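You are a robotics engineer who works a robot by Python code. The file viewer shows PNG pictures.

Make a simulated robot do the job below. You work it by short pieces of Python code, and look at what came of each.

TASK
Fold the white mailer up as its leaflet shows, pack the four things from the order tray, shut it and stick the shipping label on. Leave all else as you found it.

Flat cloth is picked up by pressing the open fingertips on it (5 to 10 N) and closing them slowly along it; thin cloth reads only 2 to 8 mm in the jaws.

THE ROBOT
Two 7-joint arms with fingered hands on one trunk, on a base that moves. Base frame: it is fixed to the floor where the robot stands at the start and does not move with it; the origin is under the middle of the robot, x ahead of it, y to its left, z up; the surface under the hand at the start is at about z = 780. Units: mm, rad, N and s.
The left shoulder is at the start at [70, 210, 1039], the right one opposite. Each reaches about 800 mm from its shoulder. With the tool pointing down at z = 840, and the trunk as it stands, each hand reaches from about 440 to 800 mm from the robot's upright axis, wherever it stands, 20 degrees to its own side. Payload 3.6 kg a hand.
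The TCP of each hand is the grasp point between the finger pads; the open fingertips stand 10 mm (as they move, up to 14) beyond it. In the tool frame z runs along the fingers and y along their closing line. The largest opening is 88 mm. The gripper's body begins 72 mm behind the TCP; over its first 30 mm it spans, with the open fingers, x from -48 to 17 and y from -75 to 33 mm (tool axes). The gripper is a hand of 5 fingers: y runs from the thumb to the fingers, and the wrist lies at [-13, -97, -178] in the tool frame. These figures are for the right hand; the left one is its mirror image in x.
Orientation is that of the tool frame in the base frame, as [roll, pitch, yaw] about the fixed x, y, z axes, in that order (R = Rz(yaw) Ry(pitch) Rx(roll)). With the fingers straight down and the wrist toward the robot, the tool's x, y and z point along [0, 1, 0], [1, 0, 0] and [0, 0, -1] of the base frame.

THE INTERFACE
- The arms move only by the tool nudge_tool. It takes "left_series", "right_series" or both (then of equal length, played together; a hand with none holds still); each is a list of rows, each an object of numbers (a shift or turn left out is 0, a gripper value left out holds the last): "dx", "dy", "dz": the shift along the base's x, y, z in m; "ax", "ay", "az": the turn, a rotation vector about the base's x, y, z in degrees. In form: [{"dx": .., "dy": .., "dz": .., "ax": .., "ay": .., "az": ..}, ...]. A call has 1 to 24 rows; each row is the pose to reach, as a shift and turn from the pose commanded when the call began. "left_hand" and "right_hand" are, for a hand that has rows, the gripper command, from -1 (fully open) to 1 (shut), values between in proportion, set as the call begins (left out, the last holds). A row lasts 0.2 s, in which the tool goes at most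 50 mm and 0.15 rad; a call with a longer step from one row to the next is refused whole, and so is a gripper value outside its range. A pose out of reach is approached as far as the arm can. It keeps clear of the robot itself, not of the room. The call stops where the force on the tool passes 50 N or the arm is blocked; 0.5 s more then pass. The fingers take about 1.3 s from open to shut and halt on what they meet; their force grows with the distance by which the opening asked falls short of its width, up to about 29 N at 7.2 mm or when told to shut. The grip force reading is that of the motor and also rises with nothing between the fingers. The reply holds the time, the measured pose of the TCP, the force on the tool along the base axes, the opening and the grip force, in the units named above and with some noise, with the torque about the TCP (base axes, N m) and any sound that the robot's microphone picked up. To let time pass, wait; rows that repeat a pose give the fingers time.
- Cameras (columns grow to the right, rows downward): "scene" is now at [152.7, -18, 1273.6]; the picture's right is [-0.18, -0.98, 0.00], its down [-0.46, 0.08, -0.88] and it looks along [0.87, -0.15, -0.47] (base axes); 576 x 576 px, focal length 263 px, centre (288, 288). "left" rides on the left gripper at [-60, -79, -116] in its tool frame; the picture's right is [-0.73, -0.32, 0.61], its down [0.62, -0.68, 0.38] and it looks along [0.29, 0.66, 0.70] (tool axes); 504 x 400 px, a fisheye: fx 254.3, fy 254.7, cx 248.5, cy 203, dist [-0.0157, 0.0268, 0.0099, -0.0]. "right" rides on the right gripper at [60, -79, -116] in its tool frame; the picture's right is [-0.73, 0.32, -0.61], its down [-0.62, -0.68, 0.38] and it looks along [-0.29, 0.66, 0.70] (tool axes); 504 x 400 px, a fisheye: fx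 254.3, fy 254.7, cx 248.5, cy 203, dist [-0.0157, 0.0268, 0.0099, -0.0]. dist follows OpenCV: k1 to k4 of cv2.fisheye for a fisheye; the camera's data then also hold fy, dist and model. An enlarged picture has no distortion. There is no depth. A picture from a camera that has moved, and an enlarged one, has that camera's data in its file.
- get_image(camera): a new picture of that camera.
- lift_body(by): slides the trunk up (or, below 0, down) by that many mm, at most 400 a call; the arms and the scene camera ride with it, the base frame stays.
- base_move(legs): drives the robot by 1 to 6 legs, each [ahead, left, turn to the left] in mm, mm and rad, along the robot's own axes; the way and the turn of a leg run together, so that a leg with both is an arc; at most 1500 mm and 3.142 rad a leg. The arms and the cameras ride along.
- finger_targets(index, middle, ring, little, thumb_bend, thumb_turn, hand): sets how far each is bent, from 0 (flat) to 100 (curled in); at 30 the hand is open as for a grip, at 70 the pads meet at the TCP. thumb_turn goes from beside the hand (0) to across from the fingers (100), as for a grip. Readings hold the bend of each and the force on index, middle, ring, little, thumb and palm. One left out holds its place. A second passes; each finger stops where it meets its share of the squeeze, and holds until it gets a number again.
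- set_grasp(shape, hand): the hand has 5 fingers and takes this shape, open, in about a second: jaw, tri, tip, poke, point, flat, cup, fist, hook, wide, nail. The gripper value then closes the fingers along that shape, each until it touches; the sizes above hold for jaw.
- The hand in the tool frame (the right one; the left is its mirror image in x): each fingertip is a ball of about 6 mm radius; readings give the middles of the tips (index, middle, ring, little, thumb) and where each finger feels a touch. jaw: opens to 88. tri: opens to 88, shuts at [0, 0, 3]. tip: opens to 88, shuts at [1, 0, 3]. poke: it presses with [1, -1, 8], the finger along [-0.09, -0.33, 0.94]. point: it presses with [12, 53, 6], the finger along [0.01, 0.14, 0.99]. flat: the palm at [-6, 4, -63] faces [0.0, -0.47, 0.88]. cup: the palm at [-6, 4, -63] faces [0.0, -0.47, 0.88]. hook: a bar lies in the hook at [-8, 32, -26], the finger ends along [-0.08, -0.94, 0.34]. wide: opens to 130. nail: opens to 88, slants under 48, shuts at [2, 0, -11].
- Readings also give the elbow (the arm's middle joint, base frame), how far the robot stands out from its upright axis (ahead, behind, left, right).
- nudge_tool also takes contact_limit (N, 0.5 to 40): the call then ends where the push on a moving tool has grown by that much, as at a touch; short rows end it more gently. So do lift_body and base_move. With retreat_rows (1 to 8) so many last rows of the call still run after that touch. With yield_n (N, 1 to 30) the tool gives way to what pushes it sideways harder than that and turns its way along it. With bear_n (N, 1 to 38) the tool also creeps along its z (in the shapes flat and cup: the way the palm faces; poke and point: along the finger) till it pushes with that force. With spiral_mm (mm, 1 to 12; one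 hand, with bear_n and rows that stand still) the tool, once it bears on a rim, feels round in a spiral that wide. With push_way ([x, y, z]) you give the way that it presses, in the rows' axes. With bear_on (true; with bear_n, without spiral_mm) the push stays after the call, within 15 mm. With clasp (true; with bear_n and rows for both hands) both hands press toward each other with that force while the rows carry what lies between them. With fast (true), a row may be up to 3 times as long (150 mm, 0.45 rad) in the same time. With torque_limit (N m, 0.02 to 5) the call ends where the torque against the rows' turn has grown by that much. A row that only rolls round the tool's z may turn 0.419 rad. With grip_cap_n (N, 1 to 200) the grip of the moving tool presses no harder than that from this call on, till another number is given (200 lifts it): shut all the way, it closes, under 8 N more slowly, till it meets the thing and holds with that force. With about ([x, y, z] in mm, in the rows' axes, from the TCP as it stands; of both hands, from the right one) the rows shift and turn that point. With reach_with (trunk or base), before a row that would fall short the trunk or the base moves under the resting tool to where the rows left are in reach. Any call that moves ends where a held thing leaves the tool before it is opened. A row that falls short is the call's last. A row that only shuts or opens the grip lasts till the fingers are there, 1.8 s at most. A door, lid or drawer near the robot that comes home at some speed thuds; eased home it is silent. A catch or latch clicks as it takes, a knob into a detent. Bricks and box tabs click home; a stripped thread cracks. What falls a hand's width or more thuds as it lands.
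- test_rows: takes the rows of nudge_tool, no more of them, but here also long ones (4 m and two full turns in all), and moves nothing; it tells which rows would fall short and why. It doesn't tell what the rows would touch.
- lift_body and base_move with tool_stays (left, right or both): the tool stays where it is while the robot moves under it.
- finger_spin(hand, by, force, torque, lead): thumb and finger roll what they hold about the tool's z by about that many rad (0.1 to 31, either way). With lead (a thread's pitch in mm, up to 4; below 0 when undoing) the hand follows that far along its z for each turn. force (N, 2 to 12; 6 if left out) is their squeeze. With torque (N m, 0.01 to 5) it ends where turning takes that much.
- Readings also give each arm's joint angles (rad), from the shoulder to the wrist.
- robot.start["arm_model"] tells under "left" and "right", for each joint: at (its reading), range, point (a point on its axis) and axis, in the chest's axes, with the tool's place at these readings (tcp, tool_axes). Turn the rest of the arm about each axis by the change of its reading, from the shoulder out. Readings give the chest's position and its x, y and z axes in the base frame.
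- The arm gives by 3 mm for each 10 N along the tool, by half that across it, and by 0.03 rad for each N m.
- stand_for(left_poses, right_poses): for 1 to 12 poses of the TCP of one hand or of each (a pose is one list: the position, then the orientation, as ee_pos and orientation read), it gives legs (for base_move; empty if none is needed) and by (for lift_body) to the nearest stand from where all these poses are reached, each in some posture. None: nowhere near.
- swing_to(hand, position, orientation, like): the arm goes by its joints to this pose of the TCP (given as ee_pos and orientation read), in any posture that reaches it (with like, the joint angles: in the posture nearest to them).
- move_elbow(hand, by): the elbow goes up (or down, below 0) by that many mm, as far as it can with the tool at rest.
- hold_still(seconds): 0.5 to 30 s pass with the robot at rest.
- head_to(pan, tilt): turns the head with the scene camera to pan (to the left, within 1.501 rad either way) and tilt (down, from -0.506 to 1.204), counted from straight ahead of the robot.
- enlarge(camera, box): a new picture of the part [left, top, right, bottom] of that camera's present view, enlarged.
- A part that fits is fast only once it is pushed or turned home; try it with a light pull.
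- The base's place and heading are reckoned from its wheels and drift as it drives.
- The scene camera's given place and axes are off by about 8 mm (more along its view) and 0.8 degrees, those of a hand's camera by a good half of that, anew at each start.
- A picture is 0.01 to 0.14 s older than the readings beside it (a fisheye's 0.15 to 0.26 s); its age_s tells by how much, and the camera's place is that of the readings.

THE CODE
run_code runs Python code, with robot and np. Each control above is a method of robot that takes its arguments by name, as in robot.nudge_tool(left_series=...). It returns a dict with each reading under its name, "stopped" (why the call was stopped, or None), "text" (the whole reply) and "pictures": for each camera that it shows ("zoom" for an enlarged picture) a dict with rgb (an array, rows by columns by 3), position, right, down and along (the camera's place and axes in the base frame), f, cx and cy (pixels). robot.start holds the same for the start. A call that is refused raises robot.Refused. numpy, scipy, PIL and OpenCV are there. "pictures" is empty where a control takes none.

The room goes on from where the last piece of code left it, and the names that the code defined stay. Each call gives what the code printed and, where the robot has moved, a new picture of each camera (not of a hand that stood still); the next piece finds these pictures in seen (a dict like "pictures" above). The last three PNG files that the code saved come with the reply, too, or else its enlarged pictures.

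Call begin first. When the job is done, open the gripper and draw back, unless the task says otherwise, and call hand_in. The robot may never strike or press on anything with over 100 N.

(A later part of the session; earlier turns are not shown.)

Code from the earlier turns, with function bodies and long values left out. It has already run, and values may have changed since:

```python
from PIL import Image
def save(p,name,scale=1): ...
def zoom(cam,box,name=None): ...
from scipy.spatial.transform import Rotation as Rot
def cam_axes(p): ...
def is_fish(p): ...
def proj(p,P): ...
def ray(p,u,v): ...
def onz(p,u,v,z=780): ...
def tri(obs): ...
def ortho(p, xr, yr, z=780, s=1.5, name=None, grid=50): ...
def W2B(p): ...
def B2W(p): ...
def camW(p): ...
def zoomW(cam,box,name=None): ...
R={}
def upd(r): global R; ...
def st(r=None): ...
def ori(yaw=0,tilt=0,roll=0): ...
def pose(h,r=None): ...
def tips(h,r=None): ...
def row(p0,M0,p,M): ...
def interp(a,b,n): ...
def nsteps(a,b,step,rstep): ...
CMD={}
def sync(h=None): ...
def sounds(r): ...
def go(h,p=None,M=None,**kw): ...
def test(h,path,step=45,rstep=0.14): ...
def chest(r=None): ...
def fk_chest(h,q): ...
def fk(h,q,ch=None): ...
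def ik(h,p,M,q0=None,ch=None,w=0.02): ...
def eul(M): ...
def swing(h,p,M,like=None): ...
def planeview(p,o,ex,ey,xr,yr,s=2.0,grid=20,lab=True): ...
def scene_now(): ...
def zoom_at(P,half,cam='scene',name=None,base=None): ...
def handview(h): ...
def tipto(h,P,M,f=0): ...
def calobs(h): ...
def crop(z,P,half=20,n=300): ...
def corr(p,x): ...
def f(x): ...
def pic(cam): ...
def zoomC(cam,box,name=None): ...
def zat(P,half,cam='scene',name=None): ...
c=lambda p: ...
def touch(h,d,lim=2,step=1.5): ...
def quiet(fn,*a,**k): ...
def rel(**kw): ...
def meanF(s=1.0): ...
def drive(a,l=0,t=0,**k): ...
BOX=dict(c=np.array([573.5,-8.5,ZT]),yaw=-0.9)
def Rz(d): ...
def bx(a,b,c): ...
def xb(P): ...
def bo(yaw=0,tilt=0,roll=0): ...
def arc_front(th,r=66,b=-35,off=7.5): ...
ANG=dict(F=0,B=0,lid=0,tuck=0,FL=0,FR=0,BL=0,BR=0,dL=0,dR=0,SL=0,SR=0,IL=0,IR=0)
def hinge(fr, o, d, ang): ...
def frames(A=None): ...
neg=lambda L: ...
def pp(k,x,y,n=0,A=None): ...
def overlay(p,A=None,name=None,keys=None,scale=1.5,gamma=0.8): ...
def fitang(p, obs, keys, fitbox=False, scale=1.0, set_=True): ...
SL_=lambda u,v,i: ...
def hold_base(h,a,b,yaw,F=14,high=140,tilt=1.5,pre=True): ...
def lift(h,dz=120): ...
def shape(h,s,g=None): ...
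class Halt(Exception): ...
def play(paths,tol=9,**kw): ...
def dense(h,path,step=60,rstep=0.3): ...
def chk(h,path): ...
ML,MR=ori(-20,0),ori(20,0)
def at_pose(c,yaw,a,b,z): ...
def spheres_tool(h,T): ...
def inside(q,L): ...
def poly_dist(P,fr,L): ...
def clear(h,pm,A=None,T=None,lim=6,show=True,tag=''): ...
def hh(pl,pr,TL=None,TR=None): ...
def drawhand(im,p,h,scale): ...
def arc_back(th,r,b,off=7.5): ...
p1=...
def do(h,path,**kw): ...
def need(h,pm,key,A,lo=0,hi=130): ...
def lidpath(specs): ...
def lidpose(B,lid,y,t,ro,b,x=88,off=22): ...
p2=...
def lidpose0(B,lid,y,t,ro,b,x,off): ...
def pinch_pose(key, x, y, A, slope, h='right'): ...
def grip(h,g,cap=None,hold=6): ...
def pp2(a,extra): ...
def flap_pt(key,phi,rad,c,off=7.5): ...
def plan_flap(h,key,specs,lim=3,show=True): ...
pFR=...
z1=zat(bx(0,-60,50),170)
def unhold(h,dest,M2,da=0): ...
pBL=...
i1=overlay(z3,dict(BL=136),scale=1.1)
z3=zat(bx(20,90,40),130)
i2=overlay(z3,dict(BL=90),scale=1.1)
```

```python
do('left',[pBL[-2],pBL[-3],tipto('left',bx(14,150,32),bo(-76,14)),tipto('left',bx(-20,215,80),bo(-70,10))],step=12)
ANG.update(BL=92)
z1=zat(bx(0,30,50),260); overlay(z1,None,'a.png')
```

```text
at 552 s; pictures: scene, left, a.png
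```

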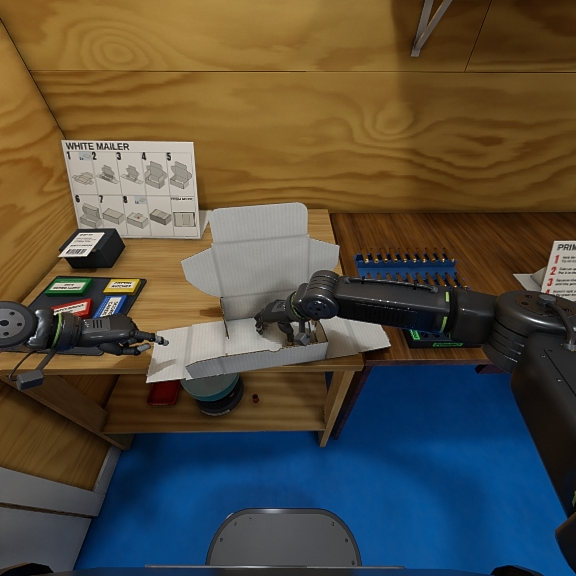

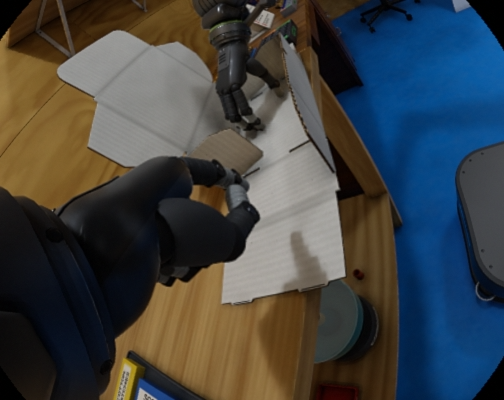

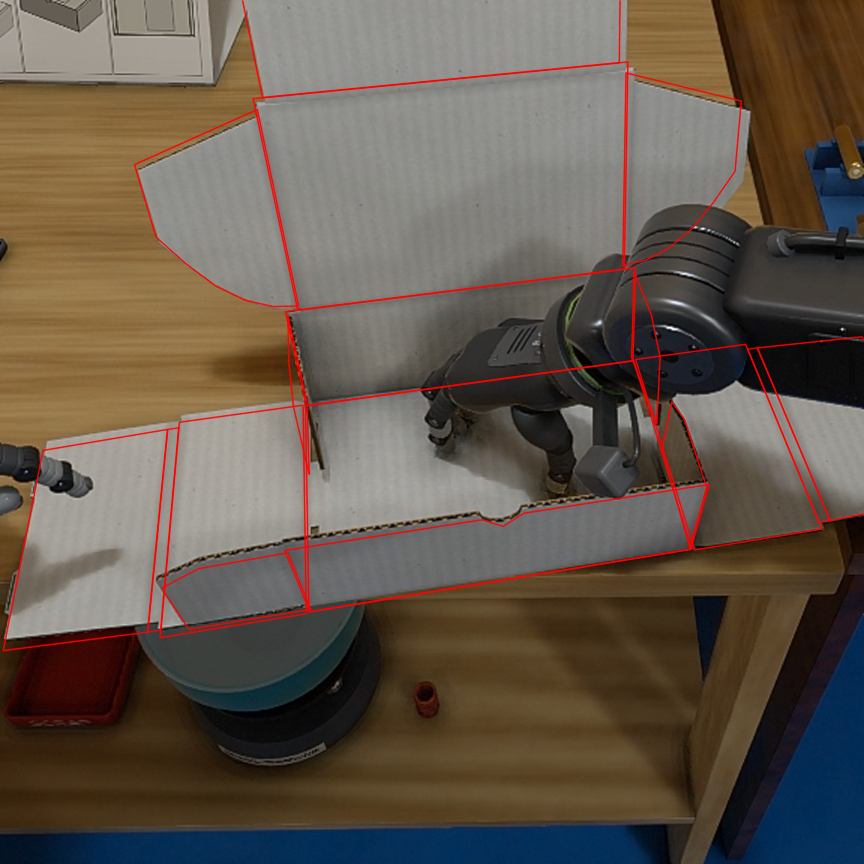

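```python
fitang(z1,[('SL',79,-73.5,180,414),('IL',76,-66,47,441),('IL',76,66,6,639),('SR',79,-73.5,821,529),('lid',141.5,103,258,103),('lid',141.5,-103,633,68),('B',78,110.5,288,312),('F',67,0,502,521),('BL',66,-3,323,468)],['B','lid','F','BL'],fitbox=True,scale=1.5)
BOX['yaw']=float(BOX['yaw'])
pFL=plan_flap('left','FL',[(3,95,60,22,-68,10,0),(3,58,17,18,-68,10,0),(8,58,17,7.5,-68,10,0),(25,58,17,7.5,-69,10,0),(50,57,17,7.5,-72,10,0),(75,56,16,7.5,-78,12,0),(100,55,15,7.5,-83,15,0),(120,55,15,7.5,-86,18,0),(133,55,15,7.5,-88,18,0)],show=False)
do('left',pFL[:2],step=20); do('left',pFL[2:5],step=5,keep=True,contact_limit=4); print(R['left_finger forces'],xb(tips('left'))[0])
if not R['stopped']:
    do('left',pFL[5:],step=5,keep=True,contact_limit=4,hold=1); print(R['left_finger forces'],xb(tips('left'))[0])
z3=zat(bx(-20,90,40),130); overlay(z3,dict(FL=133),'a.png')
```

```text
{'B': 82.9, 'lid': -1.4, 'F': 86.1, 'BL': 98.5} {'c': array([522.4,  34.5, 778.8]), 'yaw': np.float64(9.882982510683185)} res [ 1.5  0.5 -0.1  0.1 -0.8 -0.1 -0.1 -0.5 -1.3 -0.5  1.2 -0.2 -0.2 -1.1 -0.3  0.   0.3  1.2]
reach True
[1.3, 0.1, 0.0, 0.1, 0.0, 0.0] [-35.5 153.5  19.1]
[2.1, 0.0, 0.0, 0.0, 0.0, 0.1] [-28.3  77.7  17.8]
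at 562 s; pictures: scene, left, a.png
```

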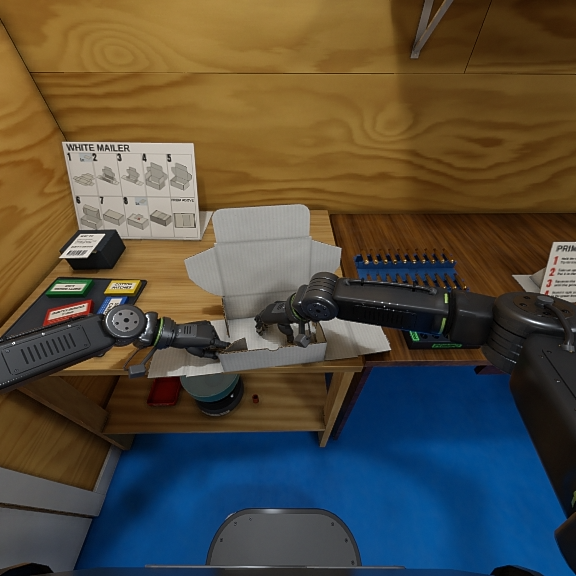

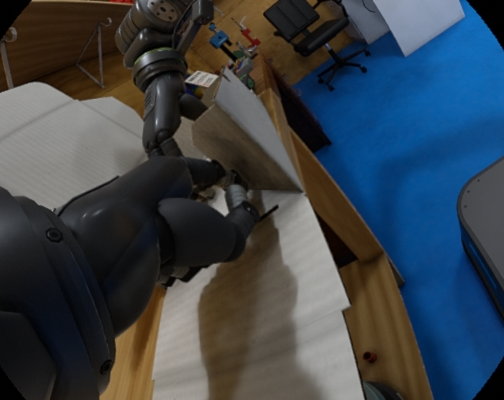

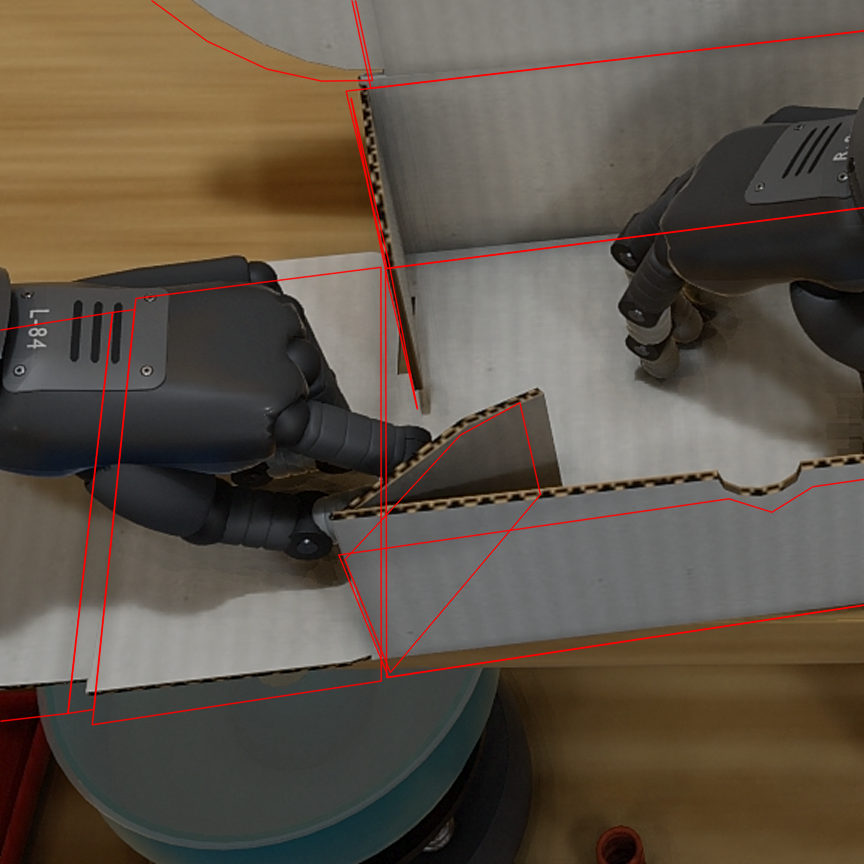

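```python
do('left',[pFL[-2],pFL[-3],tipto('left',bx(-14,150,25),bo(-78,12)),tipto('left',bx(-5,215,90),bo(-70,10))],step=12,keep=True)
ANG.update(FL=90)
z1=zat(bx(0,30,50),260); overlay(z1,None,'a.png')
z2=zat(bx(0,110,40),130,'left'); overlay(z2,None,'b.png')
```

```text
at 566 s; pictures: scene, left, a.png, b.png
```

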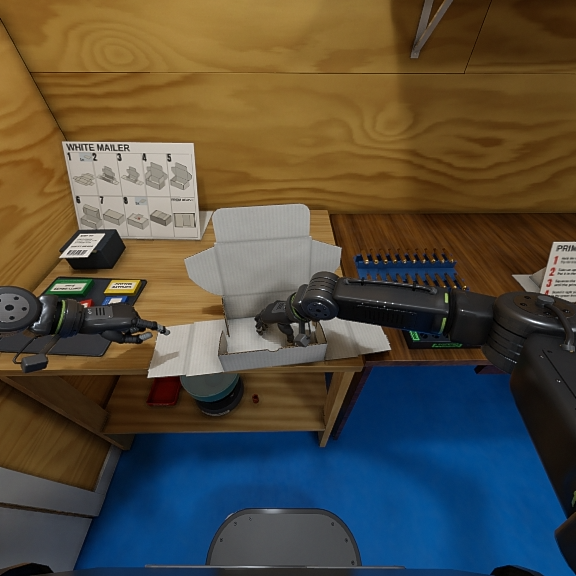

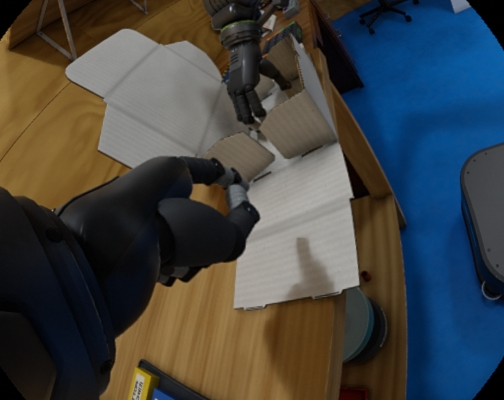

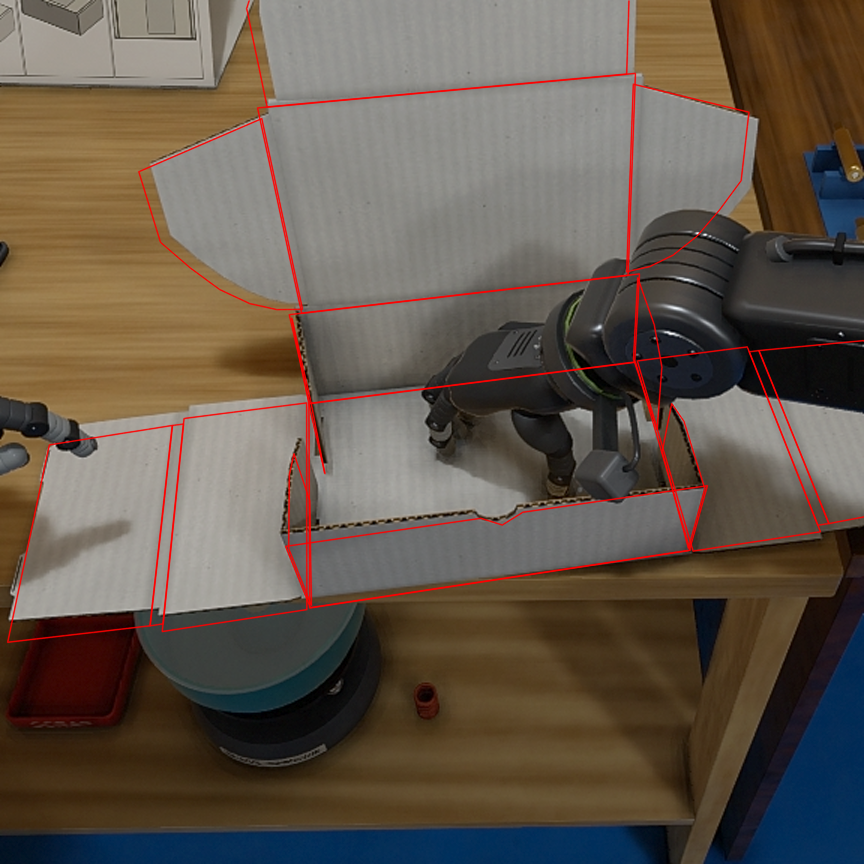

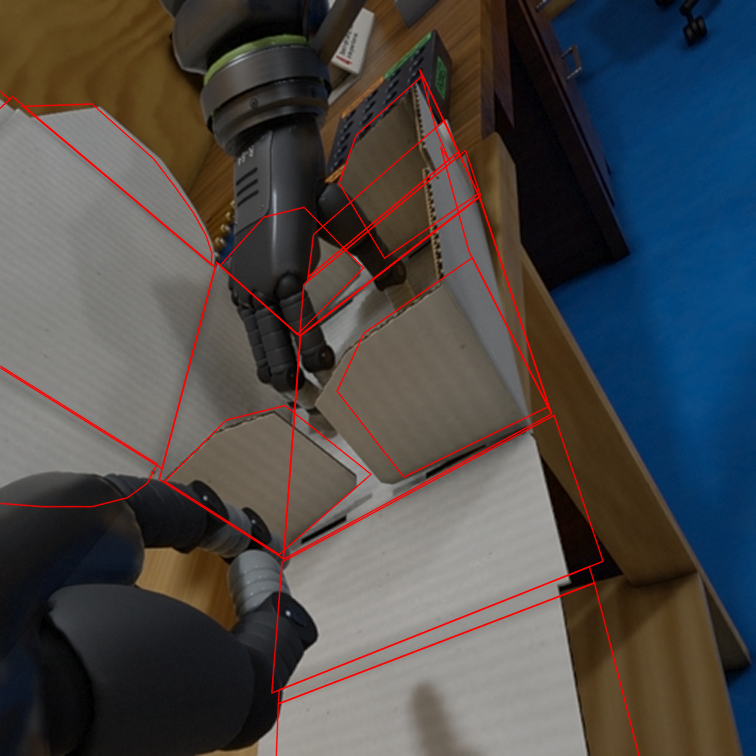

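```python
fitang(z1,[('SL',79,-73.5,189,405),('SL',79,73.5,160,613),('IL',76,66,11,619),('SR',79,-73.5,820,533),('lid',141.5,103,268,99),('lid',141.5,-103,642,73),('B',78,110.5,298,309),('F',67,0,500,519),('F',78,-110.5,283,531),('BL',66,-3,324,460),('FL',66,58,301,440)],['B','lid','F','BL','FL'],fitbox=True,scale=1.5)
BOX['yaw']=float(BOX['yaw'])
p=plan_flap('left','BL',[(99,58,105,-18,-60,-5,0),(99,58,46,-16,-60,-5,0),(90,58,46,-7.5,-60,-5,0),(76,58,46,-7.5,-60,-5,0)],lim=4)
overlay(z1,None,'a.png')
```

```text
{'B': 83.9, 'lid': -2.4, 'F': 86.0, 'BL': 97.2, 'FL': 92.7} {'c': array([527. ,  33.8, 778.8]), 'yaw': np.float64(8.038307059034219)} res [ 1.3 -0.6  1.2  0.1 -0.1 -0.  -0.5  0.5 -0.9  0.1  0.7 -0.6 -1.6 -2.4 -0.7 -0.8  0.1  0.7  0.5  2.5  0.   0.4]
(99, [30.0, 83.0, 110.0], 61) left clear
(99, [23.0, 85.0, 52.0], 46) left clear
(90, [20.0, 102.0, 52.0], 63) left BL/index:-3 BL/indexP:3
(76, [20.0, 116.0, 52.0], 77) left BL/index:-3 BL/indexP:4
reach True
at 566 s; pictures: scene, a.png
```

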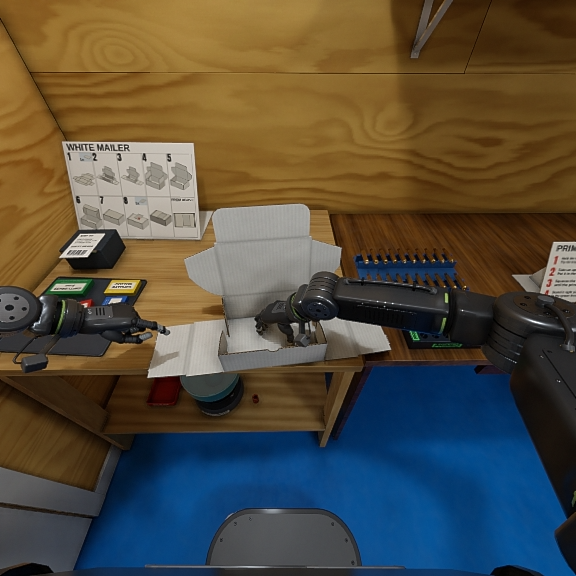

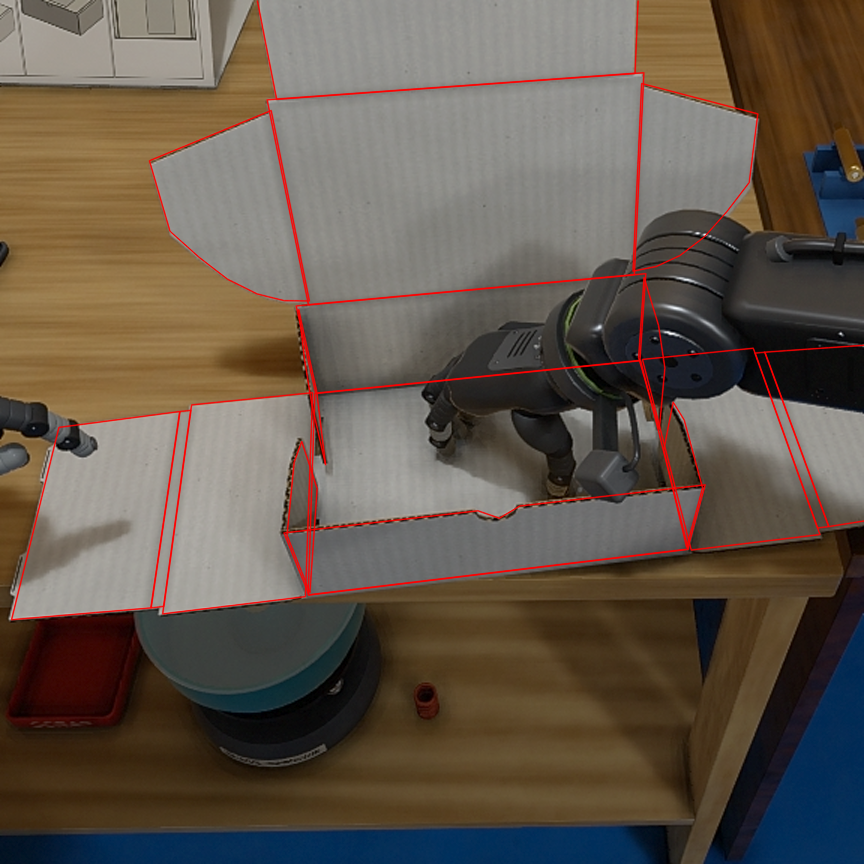

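```python
p=plan_flap('left','BL',[(99,58,110,-18,-60,-5,0),(99,58,48,-16,-60,-5,0),(90,58,48,-7.5,-60,-5,0),(79,58,48,-7.5,-60,-5,0)],show=False)
do('left',[tipto('left',bx(10,170,120),bo(-60,-5))]+p[:2],step=20); do('left',p[2:],step=5,keep=True,contact_limit=4,hold=1); print(R['left_finger forces'])
do('left',[p[1],p[0],tipto('left',bx(0,200,120),bo(-60,0))],step=15,keep=True)
z3=zat(bx(10,90,40),130); overlay(z3,dict(BL=90),'a.png')
```

```text
reach True
[0.1, 0.1, 0.1, 0.1, 0.0, 0.0]
at 574 s; pictures: scene, left, a.png
```

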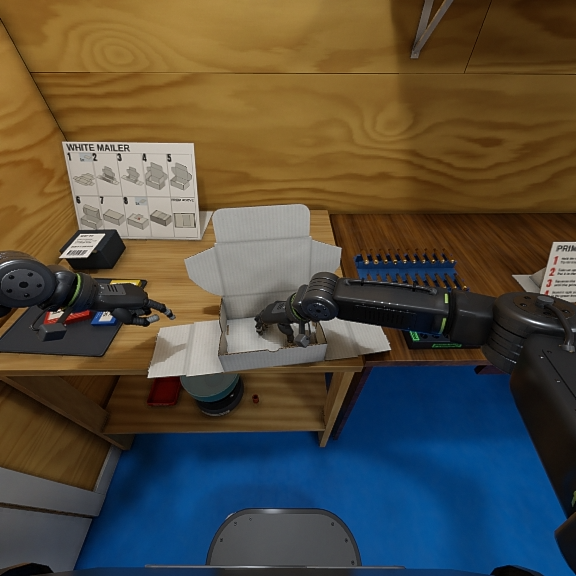

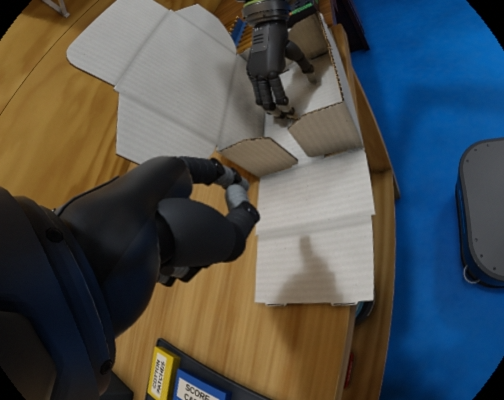

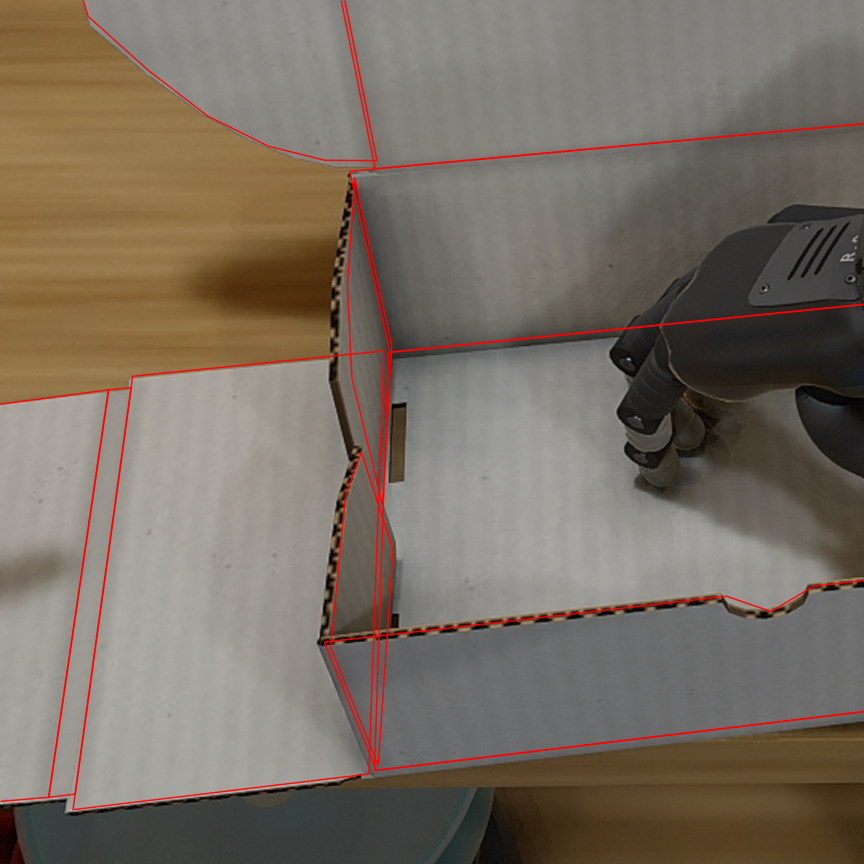

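```python
ANG.update(BL=84)
rel(right=[0,0,25]); clear('right',(bx(0,-42,13),bo(62,0)),lim=20)
do('right',[(bx(0,-42,32),bo(62,-0.7))],step=15)
hold_base('right',0,-42,62,F=20,tilt=-0.7,pre=False)
upd(robot.set_grasp(shape='flat',hand='left')); meanF(1.0); print(R['left_fingertips'])
def arc_side(sg,th,r,a,off=7.5):
    t=np.radians(th); return bx(a,sg*(112.5+r*np.cos(t)+off*np.sin(t)),1.5+r*np.sin(t)-off*np.cos(t))
ML=bo(-28,0)
p1=[tipto('left',bx(-84,262,60),ML,1),tipto('left',bx(-82,262,2),ML,1),tipto('left',bx(-75,262,-8),ML,1),tipto('left',bx(-62,262,-9),ML,1)]
p2=[tipto('left',arc_side(1,t,r,a,o),bo(y,0),1) for t,r,a,o,y in[(6,149,-60,14,-28),(15,147,-50,20,-32),(30,143,-42,24,-38),(45,140,-38,24,-45),(60,140,-36,20,-52),(75,140,-34,14,-60),(87,140,-34,10,-65)]]
for q,t in zip(p1[1:]+p2,(0,0,0,6,15,30,45,60,75,87)): clear('left',q,dict(SL=t),lim=4,tag=t)
print(chk('left',p1+p2))
z3=zat(bx(-40,200,0),130); overlay(z3,None,'a.png')
```

```text
right off by 9.0 mm 0.4 deg
[]
Traceback (most recent call last):
  File "code83", line 2, in <module>
    rel(right=[0,0,25]); clear('right',(bx(0,-42,13),bo(62,0)),lim=20)
    ~~~^^^^^^^^^^^^^^^^
  File "code20", line 16, in rel
    return play({h:[(CMD[h][0]+np.asarray(d,float),CMD[h][1])] for h,d in kw.items()},keep=True,**o)
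  File "code39", line 11, in play
    print([l for l in r['text'].split('\n') if 'short' in l]); sync(h); raise Halt(f'{h} off by {e:.1f}')
                                                                        ^^^^^^^^^^^^^^^^^^^^^^^^^^^^^^^^^
Halt: right off by 9.0
at 575 s; pictures: scene, right
```

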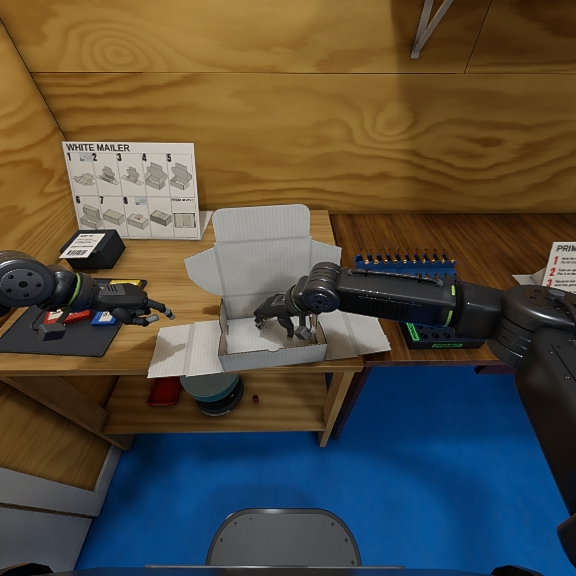

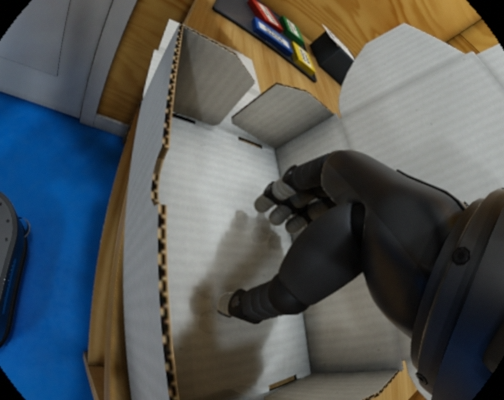

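```python
sync(); print(xb(pose('right')[0])); clear('right',(bx(0,-42,13),bo(62,0)),lim=20)
do('right',[(bx(0,-42,32),bo(62,-0.7))],step=15)
hold_base('right',0,-42,62,F=20,tilt=-0.7,pre=False)
upd(robot.set_grasp(shape='flat',hand='left')); meanF(1.0); print(R['left_fingertips'])
def arc_side(sg,th,r,a,off=7.5):
    t=np.radians(th); return bx(a,sg*(112.5+r*np.cos(t)+off*np.sin(t)),1.5+r*np.sin(t)-off*np.cos(t))
ML=bo(-28,0)
p1=[tipto('left',bx(-84,262,60),ML,1),tipto('left',bx(-82,262,2),ML,1),tipto('left',bx(-75,262,-8),ML,1),tipto('left',bx(-62,262,-9),ML,1)]
p2=[tipto('left',arc_side(1,t,r,a,o),bo(y,0),1) for t,r,a,o,y in[(6,149,-60,14,-28),(15,147,-50,20,-32),(30,143,-42,24,-38),(45,140,-38,24,-45),(60,140,-36,20,-52),(75,140,-34,14,-60),(87,140,-34,10,-65)]]
for q,t in zip(p1[1:]+p2,(0,0,0,6,15,30,45,60,75,87)): clear('left',q,dict(SL=t),lim=4,tag=t)
print(chk('left',p1+p2))
z3=zat(bx(-40,200,0),130); overlay(z3,None,'a.png')
```

```text
[-3.  -9.  37.7]
 right base/middle:-1 base/index:-0 base/thumb:0 table/middle:2 table/index:3 table/thumb:3 base/ring:4 table/ring:7 base/little:16 FR/thumbP:17 table/little:19 B/little:19 FR/thumb:19
hold right [-0.6 -1.  18.4] [0.1, 17.2, 0.0, 0.1, 1.0, 0.0] [[13.0, -5.0, 11.0], [26.0, -13.0, 11.0], [-17.0, -74.0, 11.0]]
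[[-10.2, 81.4, -20.8], [9.0, 89.6, -17.7], [28.3, 82.2, -20.1], [46.7, 63.0, -29.7], [-34.5, 48.4, -39.3]]
0 left clear
0 left clear
0 left IL/middle:-3 IL/ring:2
6 left IL/middle:-1
15 left IL/middle:-2 IL/middleP:-1 IL/index:-1
30 left IL/index:-4 IL/indexP:-3
45 left IL/indexP:-0 IL/index:-0
60 left clear
75 left IL/index:3
87 left IL/index:2 IL/middle:2
left hand would fall short: row 3 (row 3: joint 4 at its end (1 is at the shoulder); short by 20.0 mm and 0.07 rad; another posture of the arm reaches the last pose; with reach_with the robot looks for a place from which the rows are in reach)
False
at 584 s; pictures: scene, right, a.png
```

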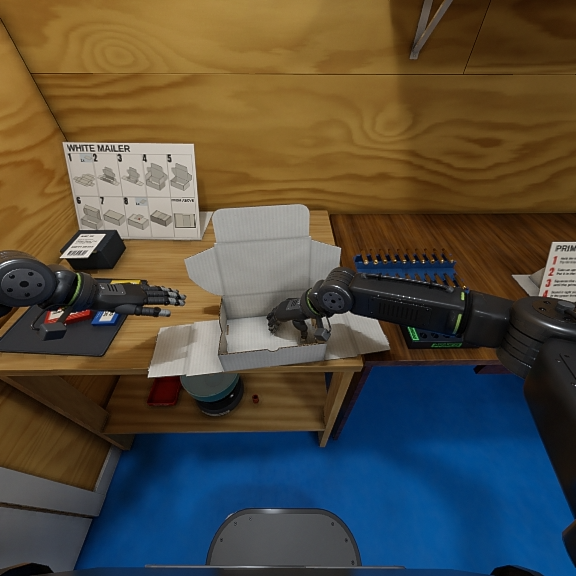

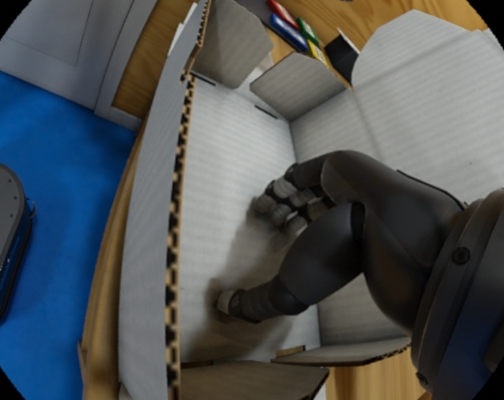

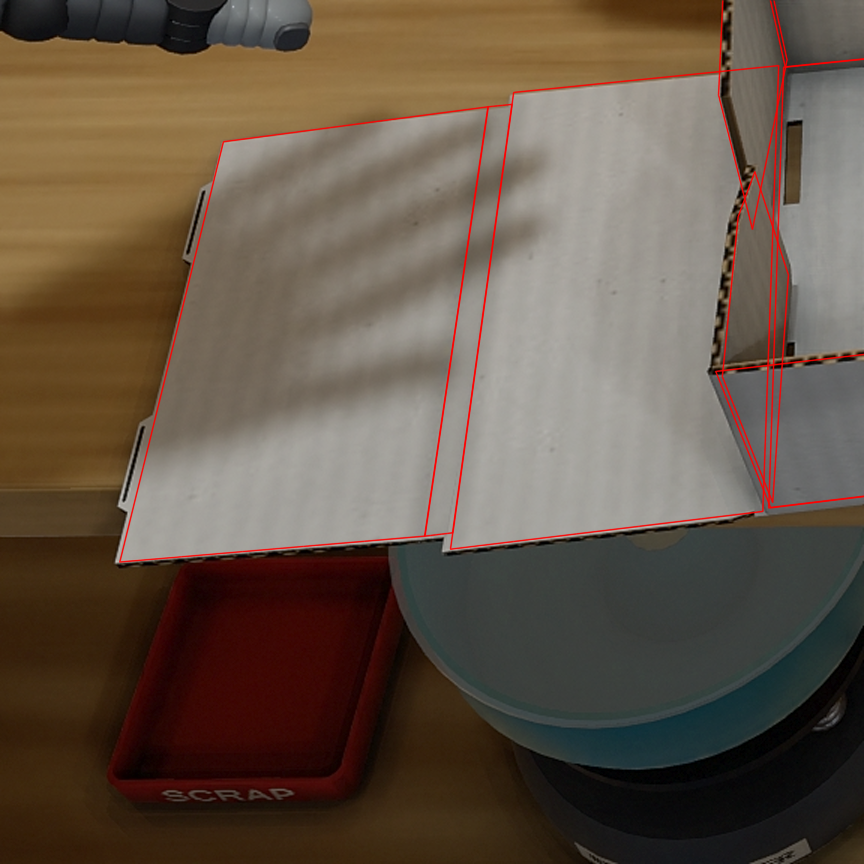

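```python
def balance(h,F=20,n=4):
    for i in range(n):
        f=meanF(0.5)[h][2]; ff=R[h+'_finger forces']; d=sum(ff[:4])-ff[4]
        if abs(d)<0.35*F and abs(f-F)<3.5: break
        p,M=pose(h); dt=np.clip(d/F*1.3,-1.5,1.5); ax=M[:,0]
        # positive turn about -tool x lifts the fingers
        M2=Rot.from_rotvec(-ax*np.radians(dt)).as_matrix()@M
        play({h:[(p+[0,0,-np.clip((F-f)/2.2,-4,4)],M2)]},quiet=True,hold=1)
    print('hold',h,meanF(0.5)[h],R[h+'_finger forces'])
drive(-55,tool_stays='right'); balance('right')
print(chk('left',p1+p2))
z3=zat(bx(-20,100,0),200); overlay(z3,None,'a.png')
```

```text
base W [-26.9   2.5] 0.2864788975654119 None
hold right [ 1.   3.8 18.3] [0.0, 6.1, 0.0, 0.1, 12.2, 0.0]
True
at 591 s; pictures: scene, right, left, a.png
```

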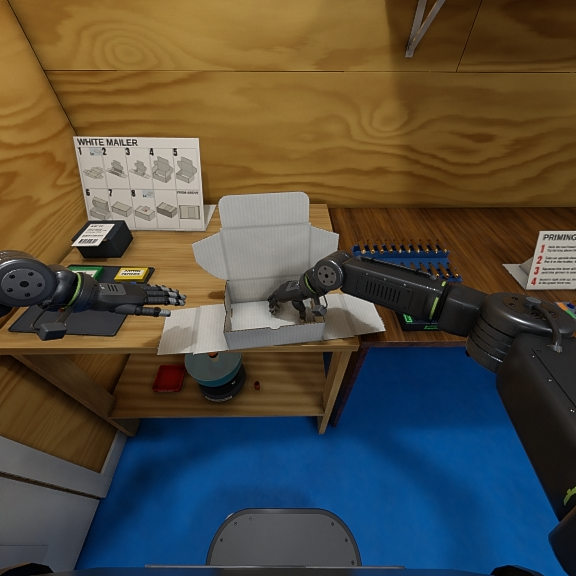

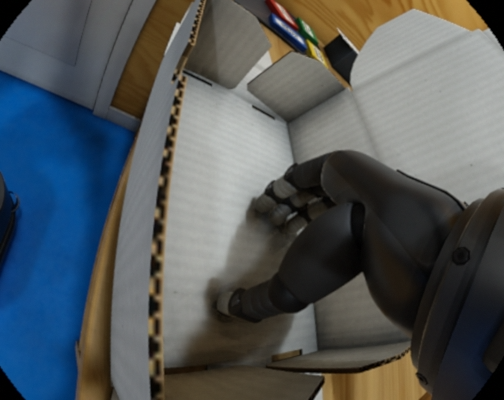

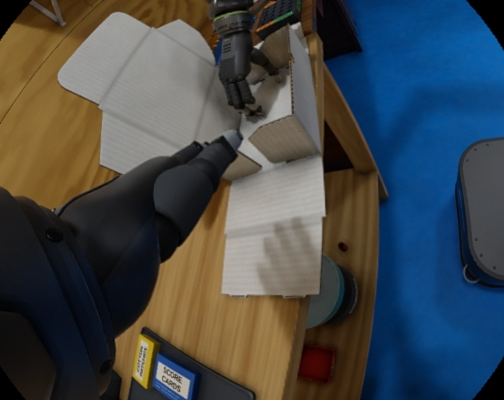

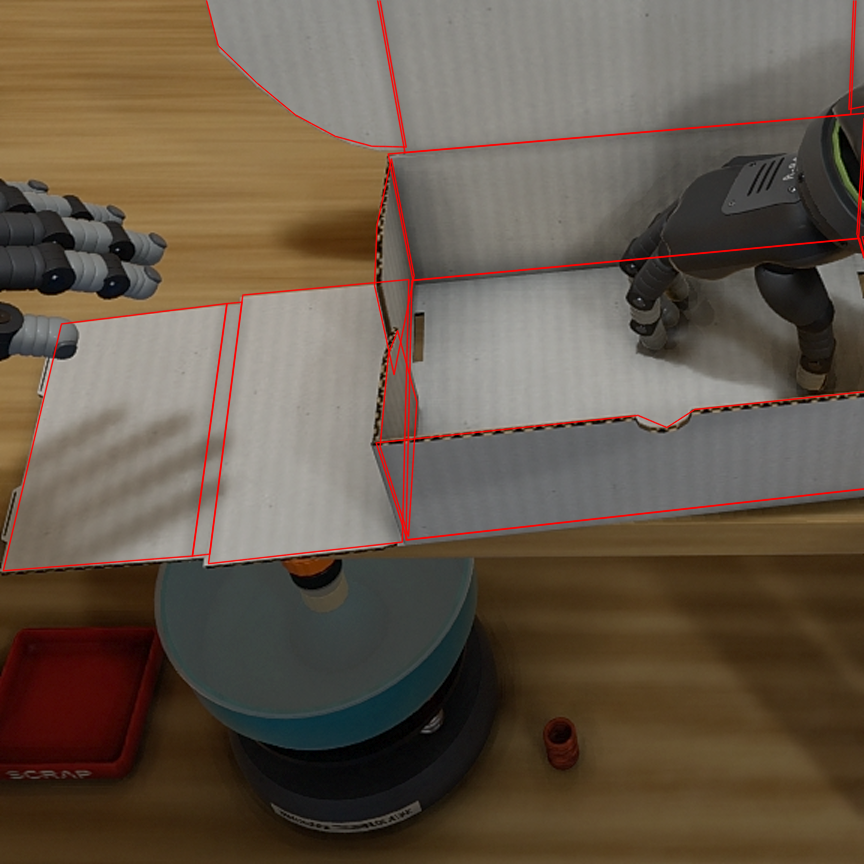

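```python
BOX['c']=BOX['c']+[-1,0.5,0]
do('left',p1[:2],step=20); do('left',p1[2:],step=4,contact_limit=3.5,keep=True); print(xb(tips('left'))[1],R['left_finger forces'])
do('left',p2[:3],step=6,contact_limit=4,keep=True); print(xb(tips('left'))[1],R['left_finger forces'])
z3=zat(bx(-20,150,40),170); overlay(z3,dict(SL=30),'a.png')
```

```text
[-62.7 260.9 -11.7] [0.0, 1.9, 0.1, 0.0, 0.0, 0.1]
[-38.1 245.7  52.5] [0.0, 0.9, 0.0, 0.0, 0.1, 0.0]
at 600 s; pictures: scene, right, left, a.png
```

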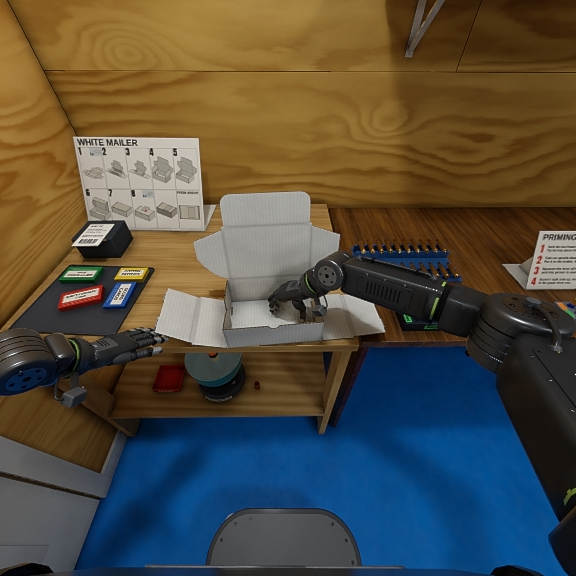

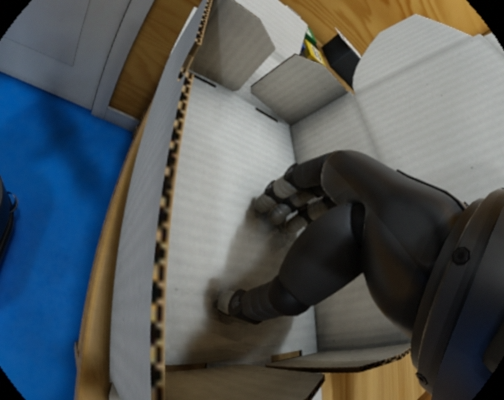

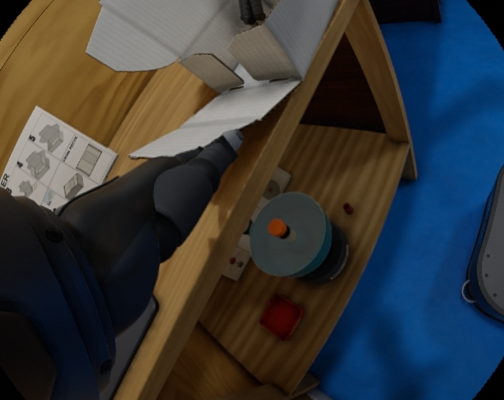

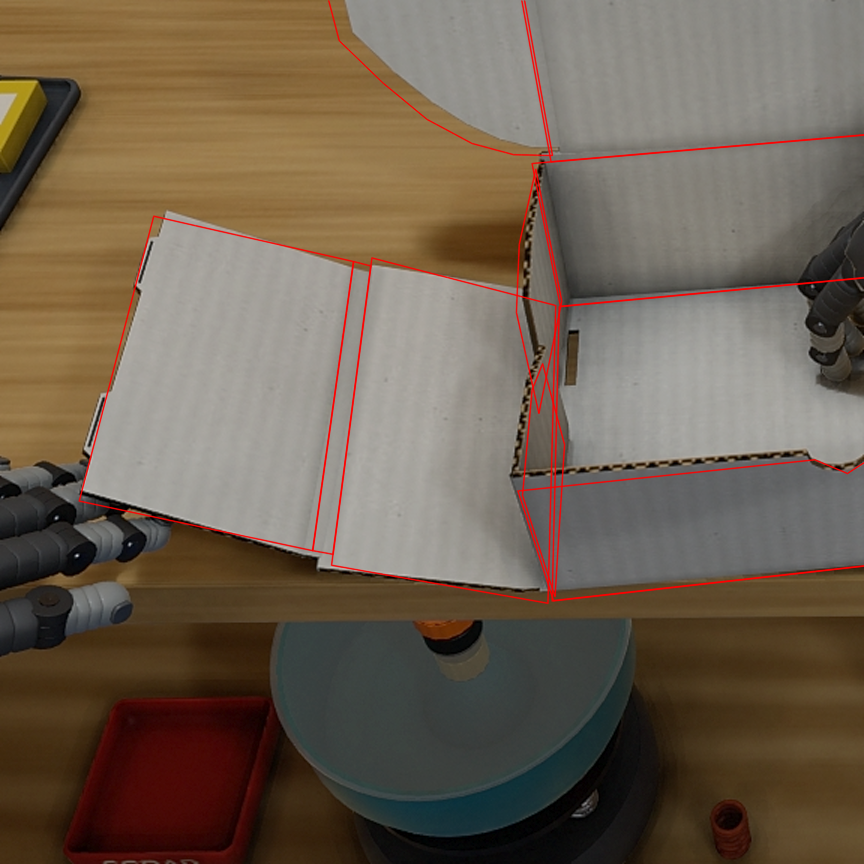

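```python
fitang(z3,[SL_(572,358,1),('SL',79,-73.5,372,264),('SL',79,73.5,318,569),('IL',76,66,81,492),('IL',76,-66,166,211),('F',78,-110.5,512,473),('F',67,0,843,466),('B',78,110.5,541,152),('base',-72.7,111,548,592)],['SL','IL','F','B'],fitbox=True,scale=1.5)
BOX['yaw']=float(BOX['yaw'])
def inner_pt(s,th,ps,x,a,off):
    return pp('I'+s,x,(-a if s=='L' else a),-off,{'S'+s:th,'I'+s:ps})
S=[(24,22,52,-32,26,-42),(35,25,45,-26,22,-50),(48,25,40,-22,16,-58),(62,25,38,-20,11,-64)]
p2=[tipto('left',inner_pt('L',th,ps,x,a,o),bo(y,0),1) for th,ps,x,a,o,y in S]
for q,s in zip(p2,S): clear('left',q,dict(SL=s[0],IL=s[1]),lim=6,tag=(s[0],xb(q[0]+q[1]@R['left_fingertips'][1]).round(0).tolist()))
do('left',p2,step=6,contact_limit=4,keep=True); print(xb(tips('left'))[1],R['left_finger forces'])
z3=zat(bx(-20,150,60),170); overlay(z3,dict(SL=62,IL=25),'a.png')
```

```text
{'SL': 20.4, 'IL': 14.5, 'F': 88.1, 'B': 82.5} {'c': array([526.6,  33.6, 778.8]), 'yaw': np.float64(6.1328306604041325)} res [-0.2  0.6  0.7  0.7  0.9 -0.  -0.2 -0.5 -0.5  0.   0.3  0.1 -0.7 -0.  -0.  -0.  -0.3 -0.6]
(24, [-32.0, 245.0, 57.0]) left IL/indexP:3 IL/index:3
(35, [-26.0, 223.0, 80.0]) left clear
(48, [-22.0, 196.0, 100.0]) left clear
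(62, [-20.0, 164.0, 115.0]) left IL/middle:3 IL/index:6
[-19.3 168.3 113.2] [0.8, 0.1, 0.0, 0.1, 0.2, 0.1]
at 606 s; pictures: scene, left, a.png
```

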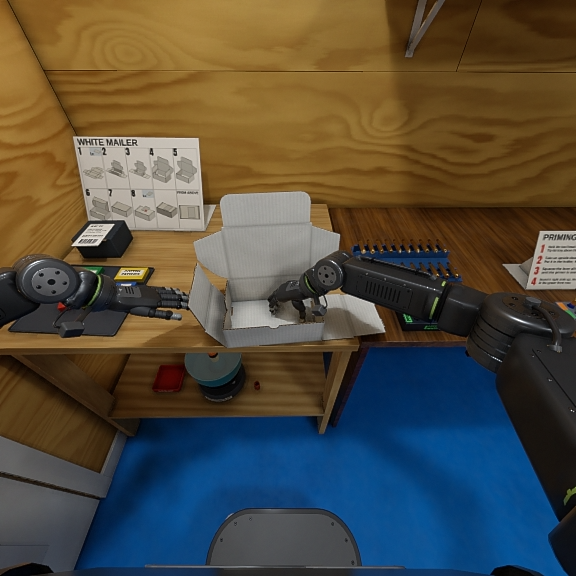

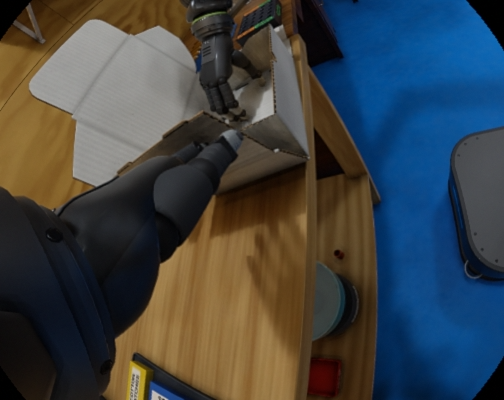

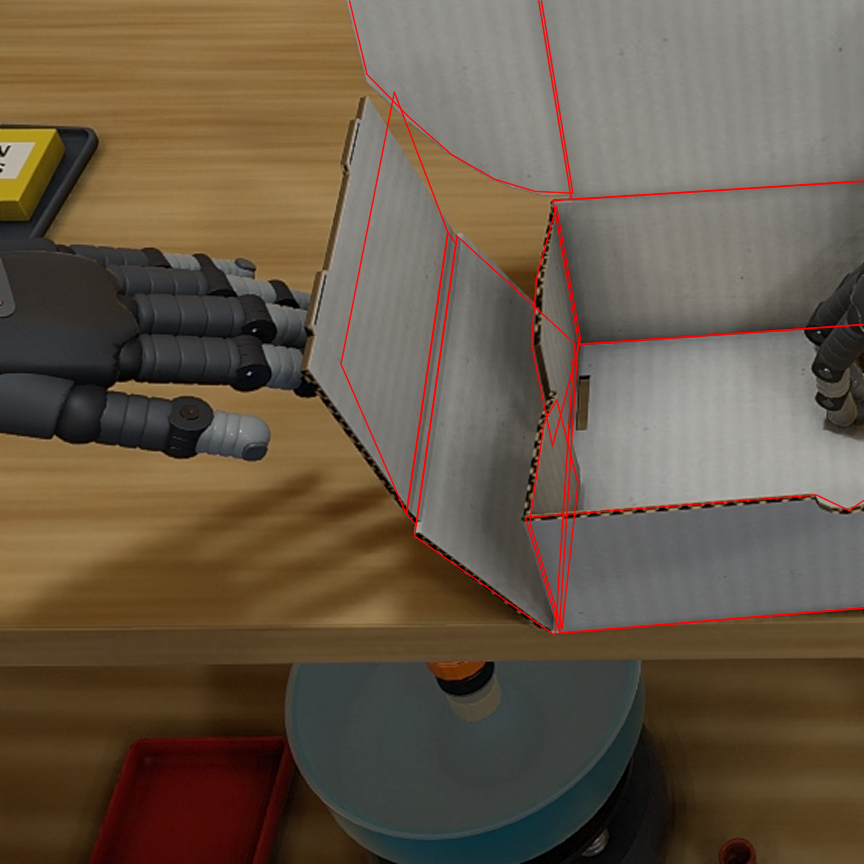

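```python
S=[(75,18,38,-14,9,-70),(88,18,38,-10,8,-74),(90,35,42,-8,8,-76),(90,55,48,-8,8,-76)]
p2=[tipto('left',inner_pt('L',th,ps,x,a,o),bo(y,0),1) for th,ps,x,a,o,y in S]
for q,s in zip(p2,S): clear('left',q,dict(SL=s[0],IL=s[1]),lim=6,tag=(s[0],xb(q[0]+q[1]@R['left_fingertips'][1]).round(0).tolist()))
do('left',p2[:2],step=5,contact_limit=4,keep=True); print(xb(tips('left'))[1],R['left_finger forces'])
z3=zat(bx(-10,110,80),130); i1=overlay(z3,dict(SL=88,IL=18),scale=1.1)
if not R['stopped']:
    do('left',p2[2:],step=5,contact_limit=4,keep=True); print(xb(tips('left'))[1],R['left_finger forces'])
z3=zat(bx(-10,110,80),130); i2=overlay(z3,dict(SL=90,IL=55),scale=1.1)
Image.fromarray(np.hstack([i1,i2])).save('a.png')
```

```text
(75, [-14.0, 141.0, 123.0]) left IL/middle:2 IL/index:3
(88, [-10.0, 112.0, 126.0]) left IL/middle:0 IL/index:4
(90, [-8.0, 93.0, 126.0]) left IL/middle:0 IL/index:6
(90, [-8.0, 75.0, 121.0]) left IL/middle:1
[ -8.5 111.6 126.9] [0.0, 0.8, 0.0, 0.0, 0.0, 0.0]
[ -4.9  72.  124.2] [0.1, 2.1, 0.0, 0.0, 0.1, 0.0]
at 611 s; pictures: scene, left, a.png
```

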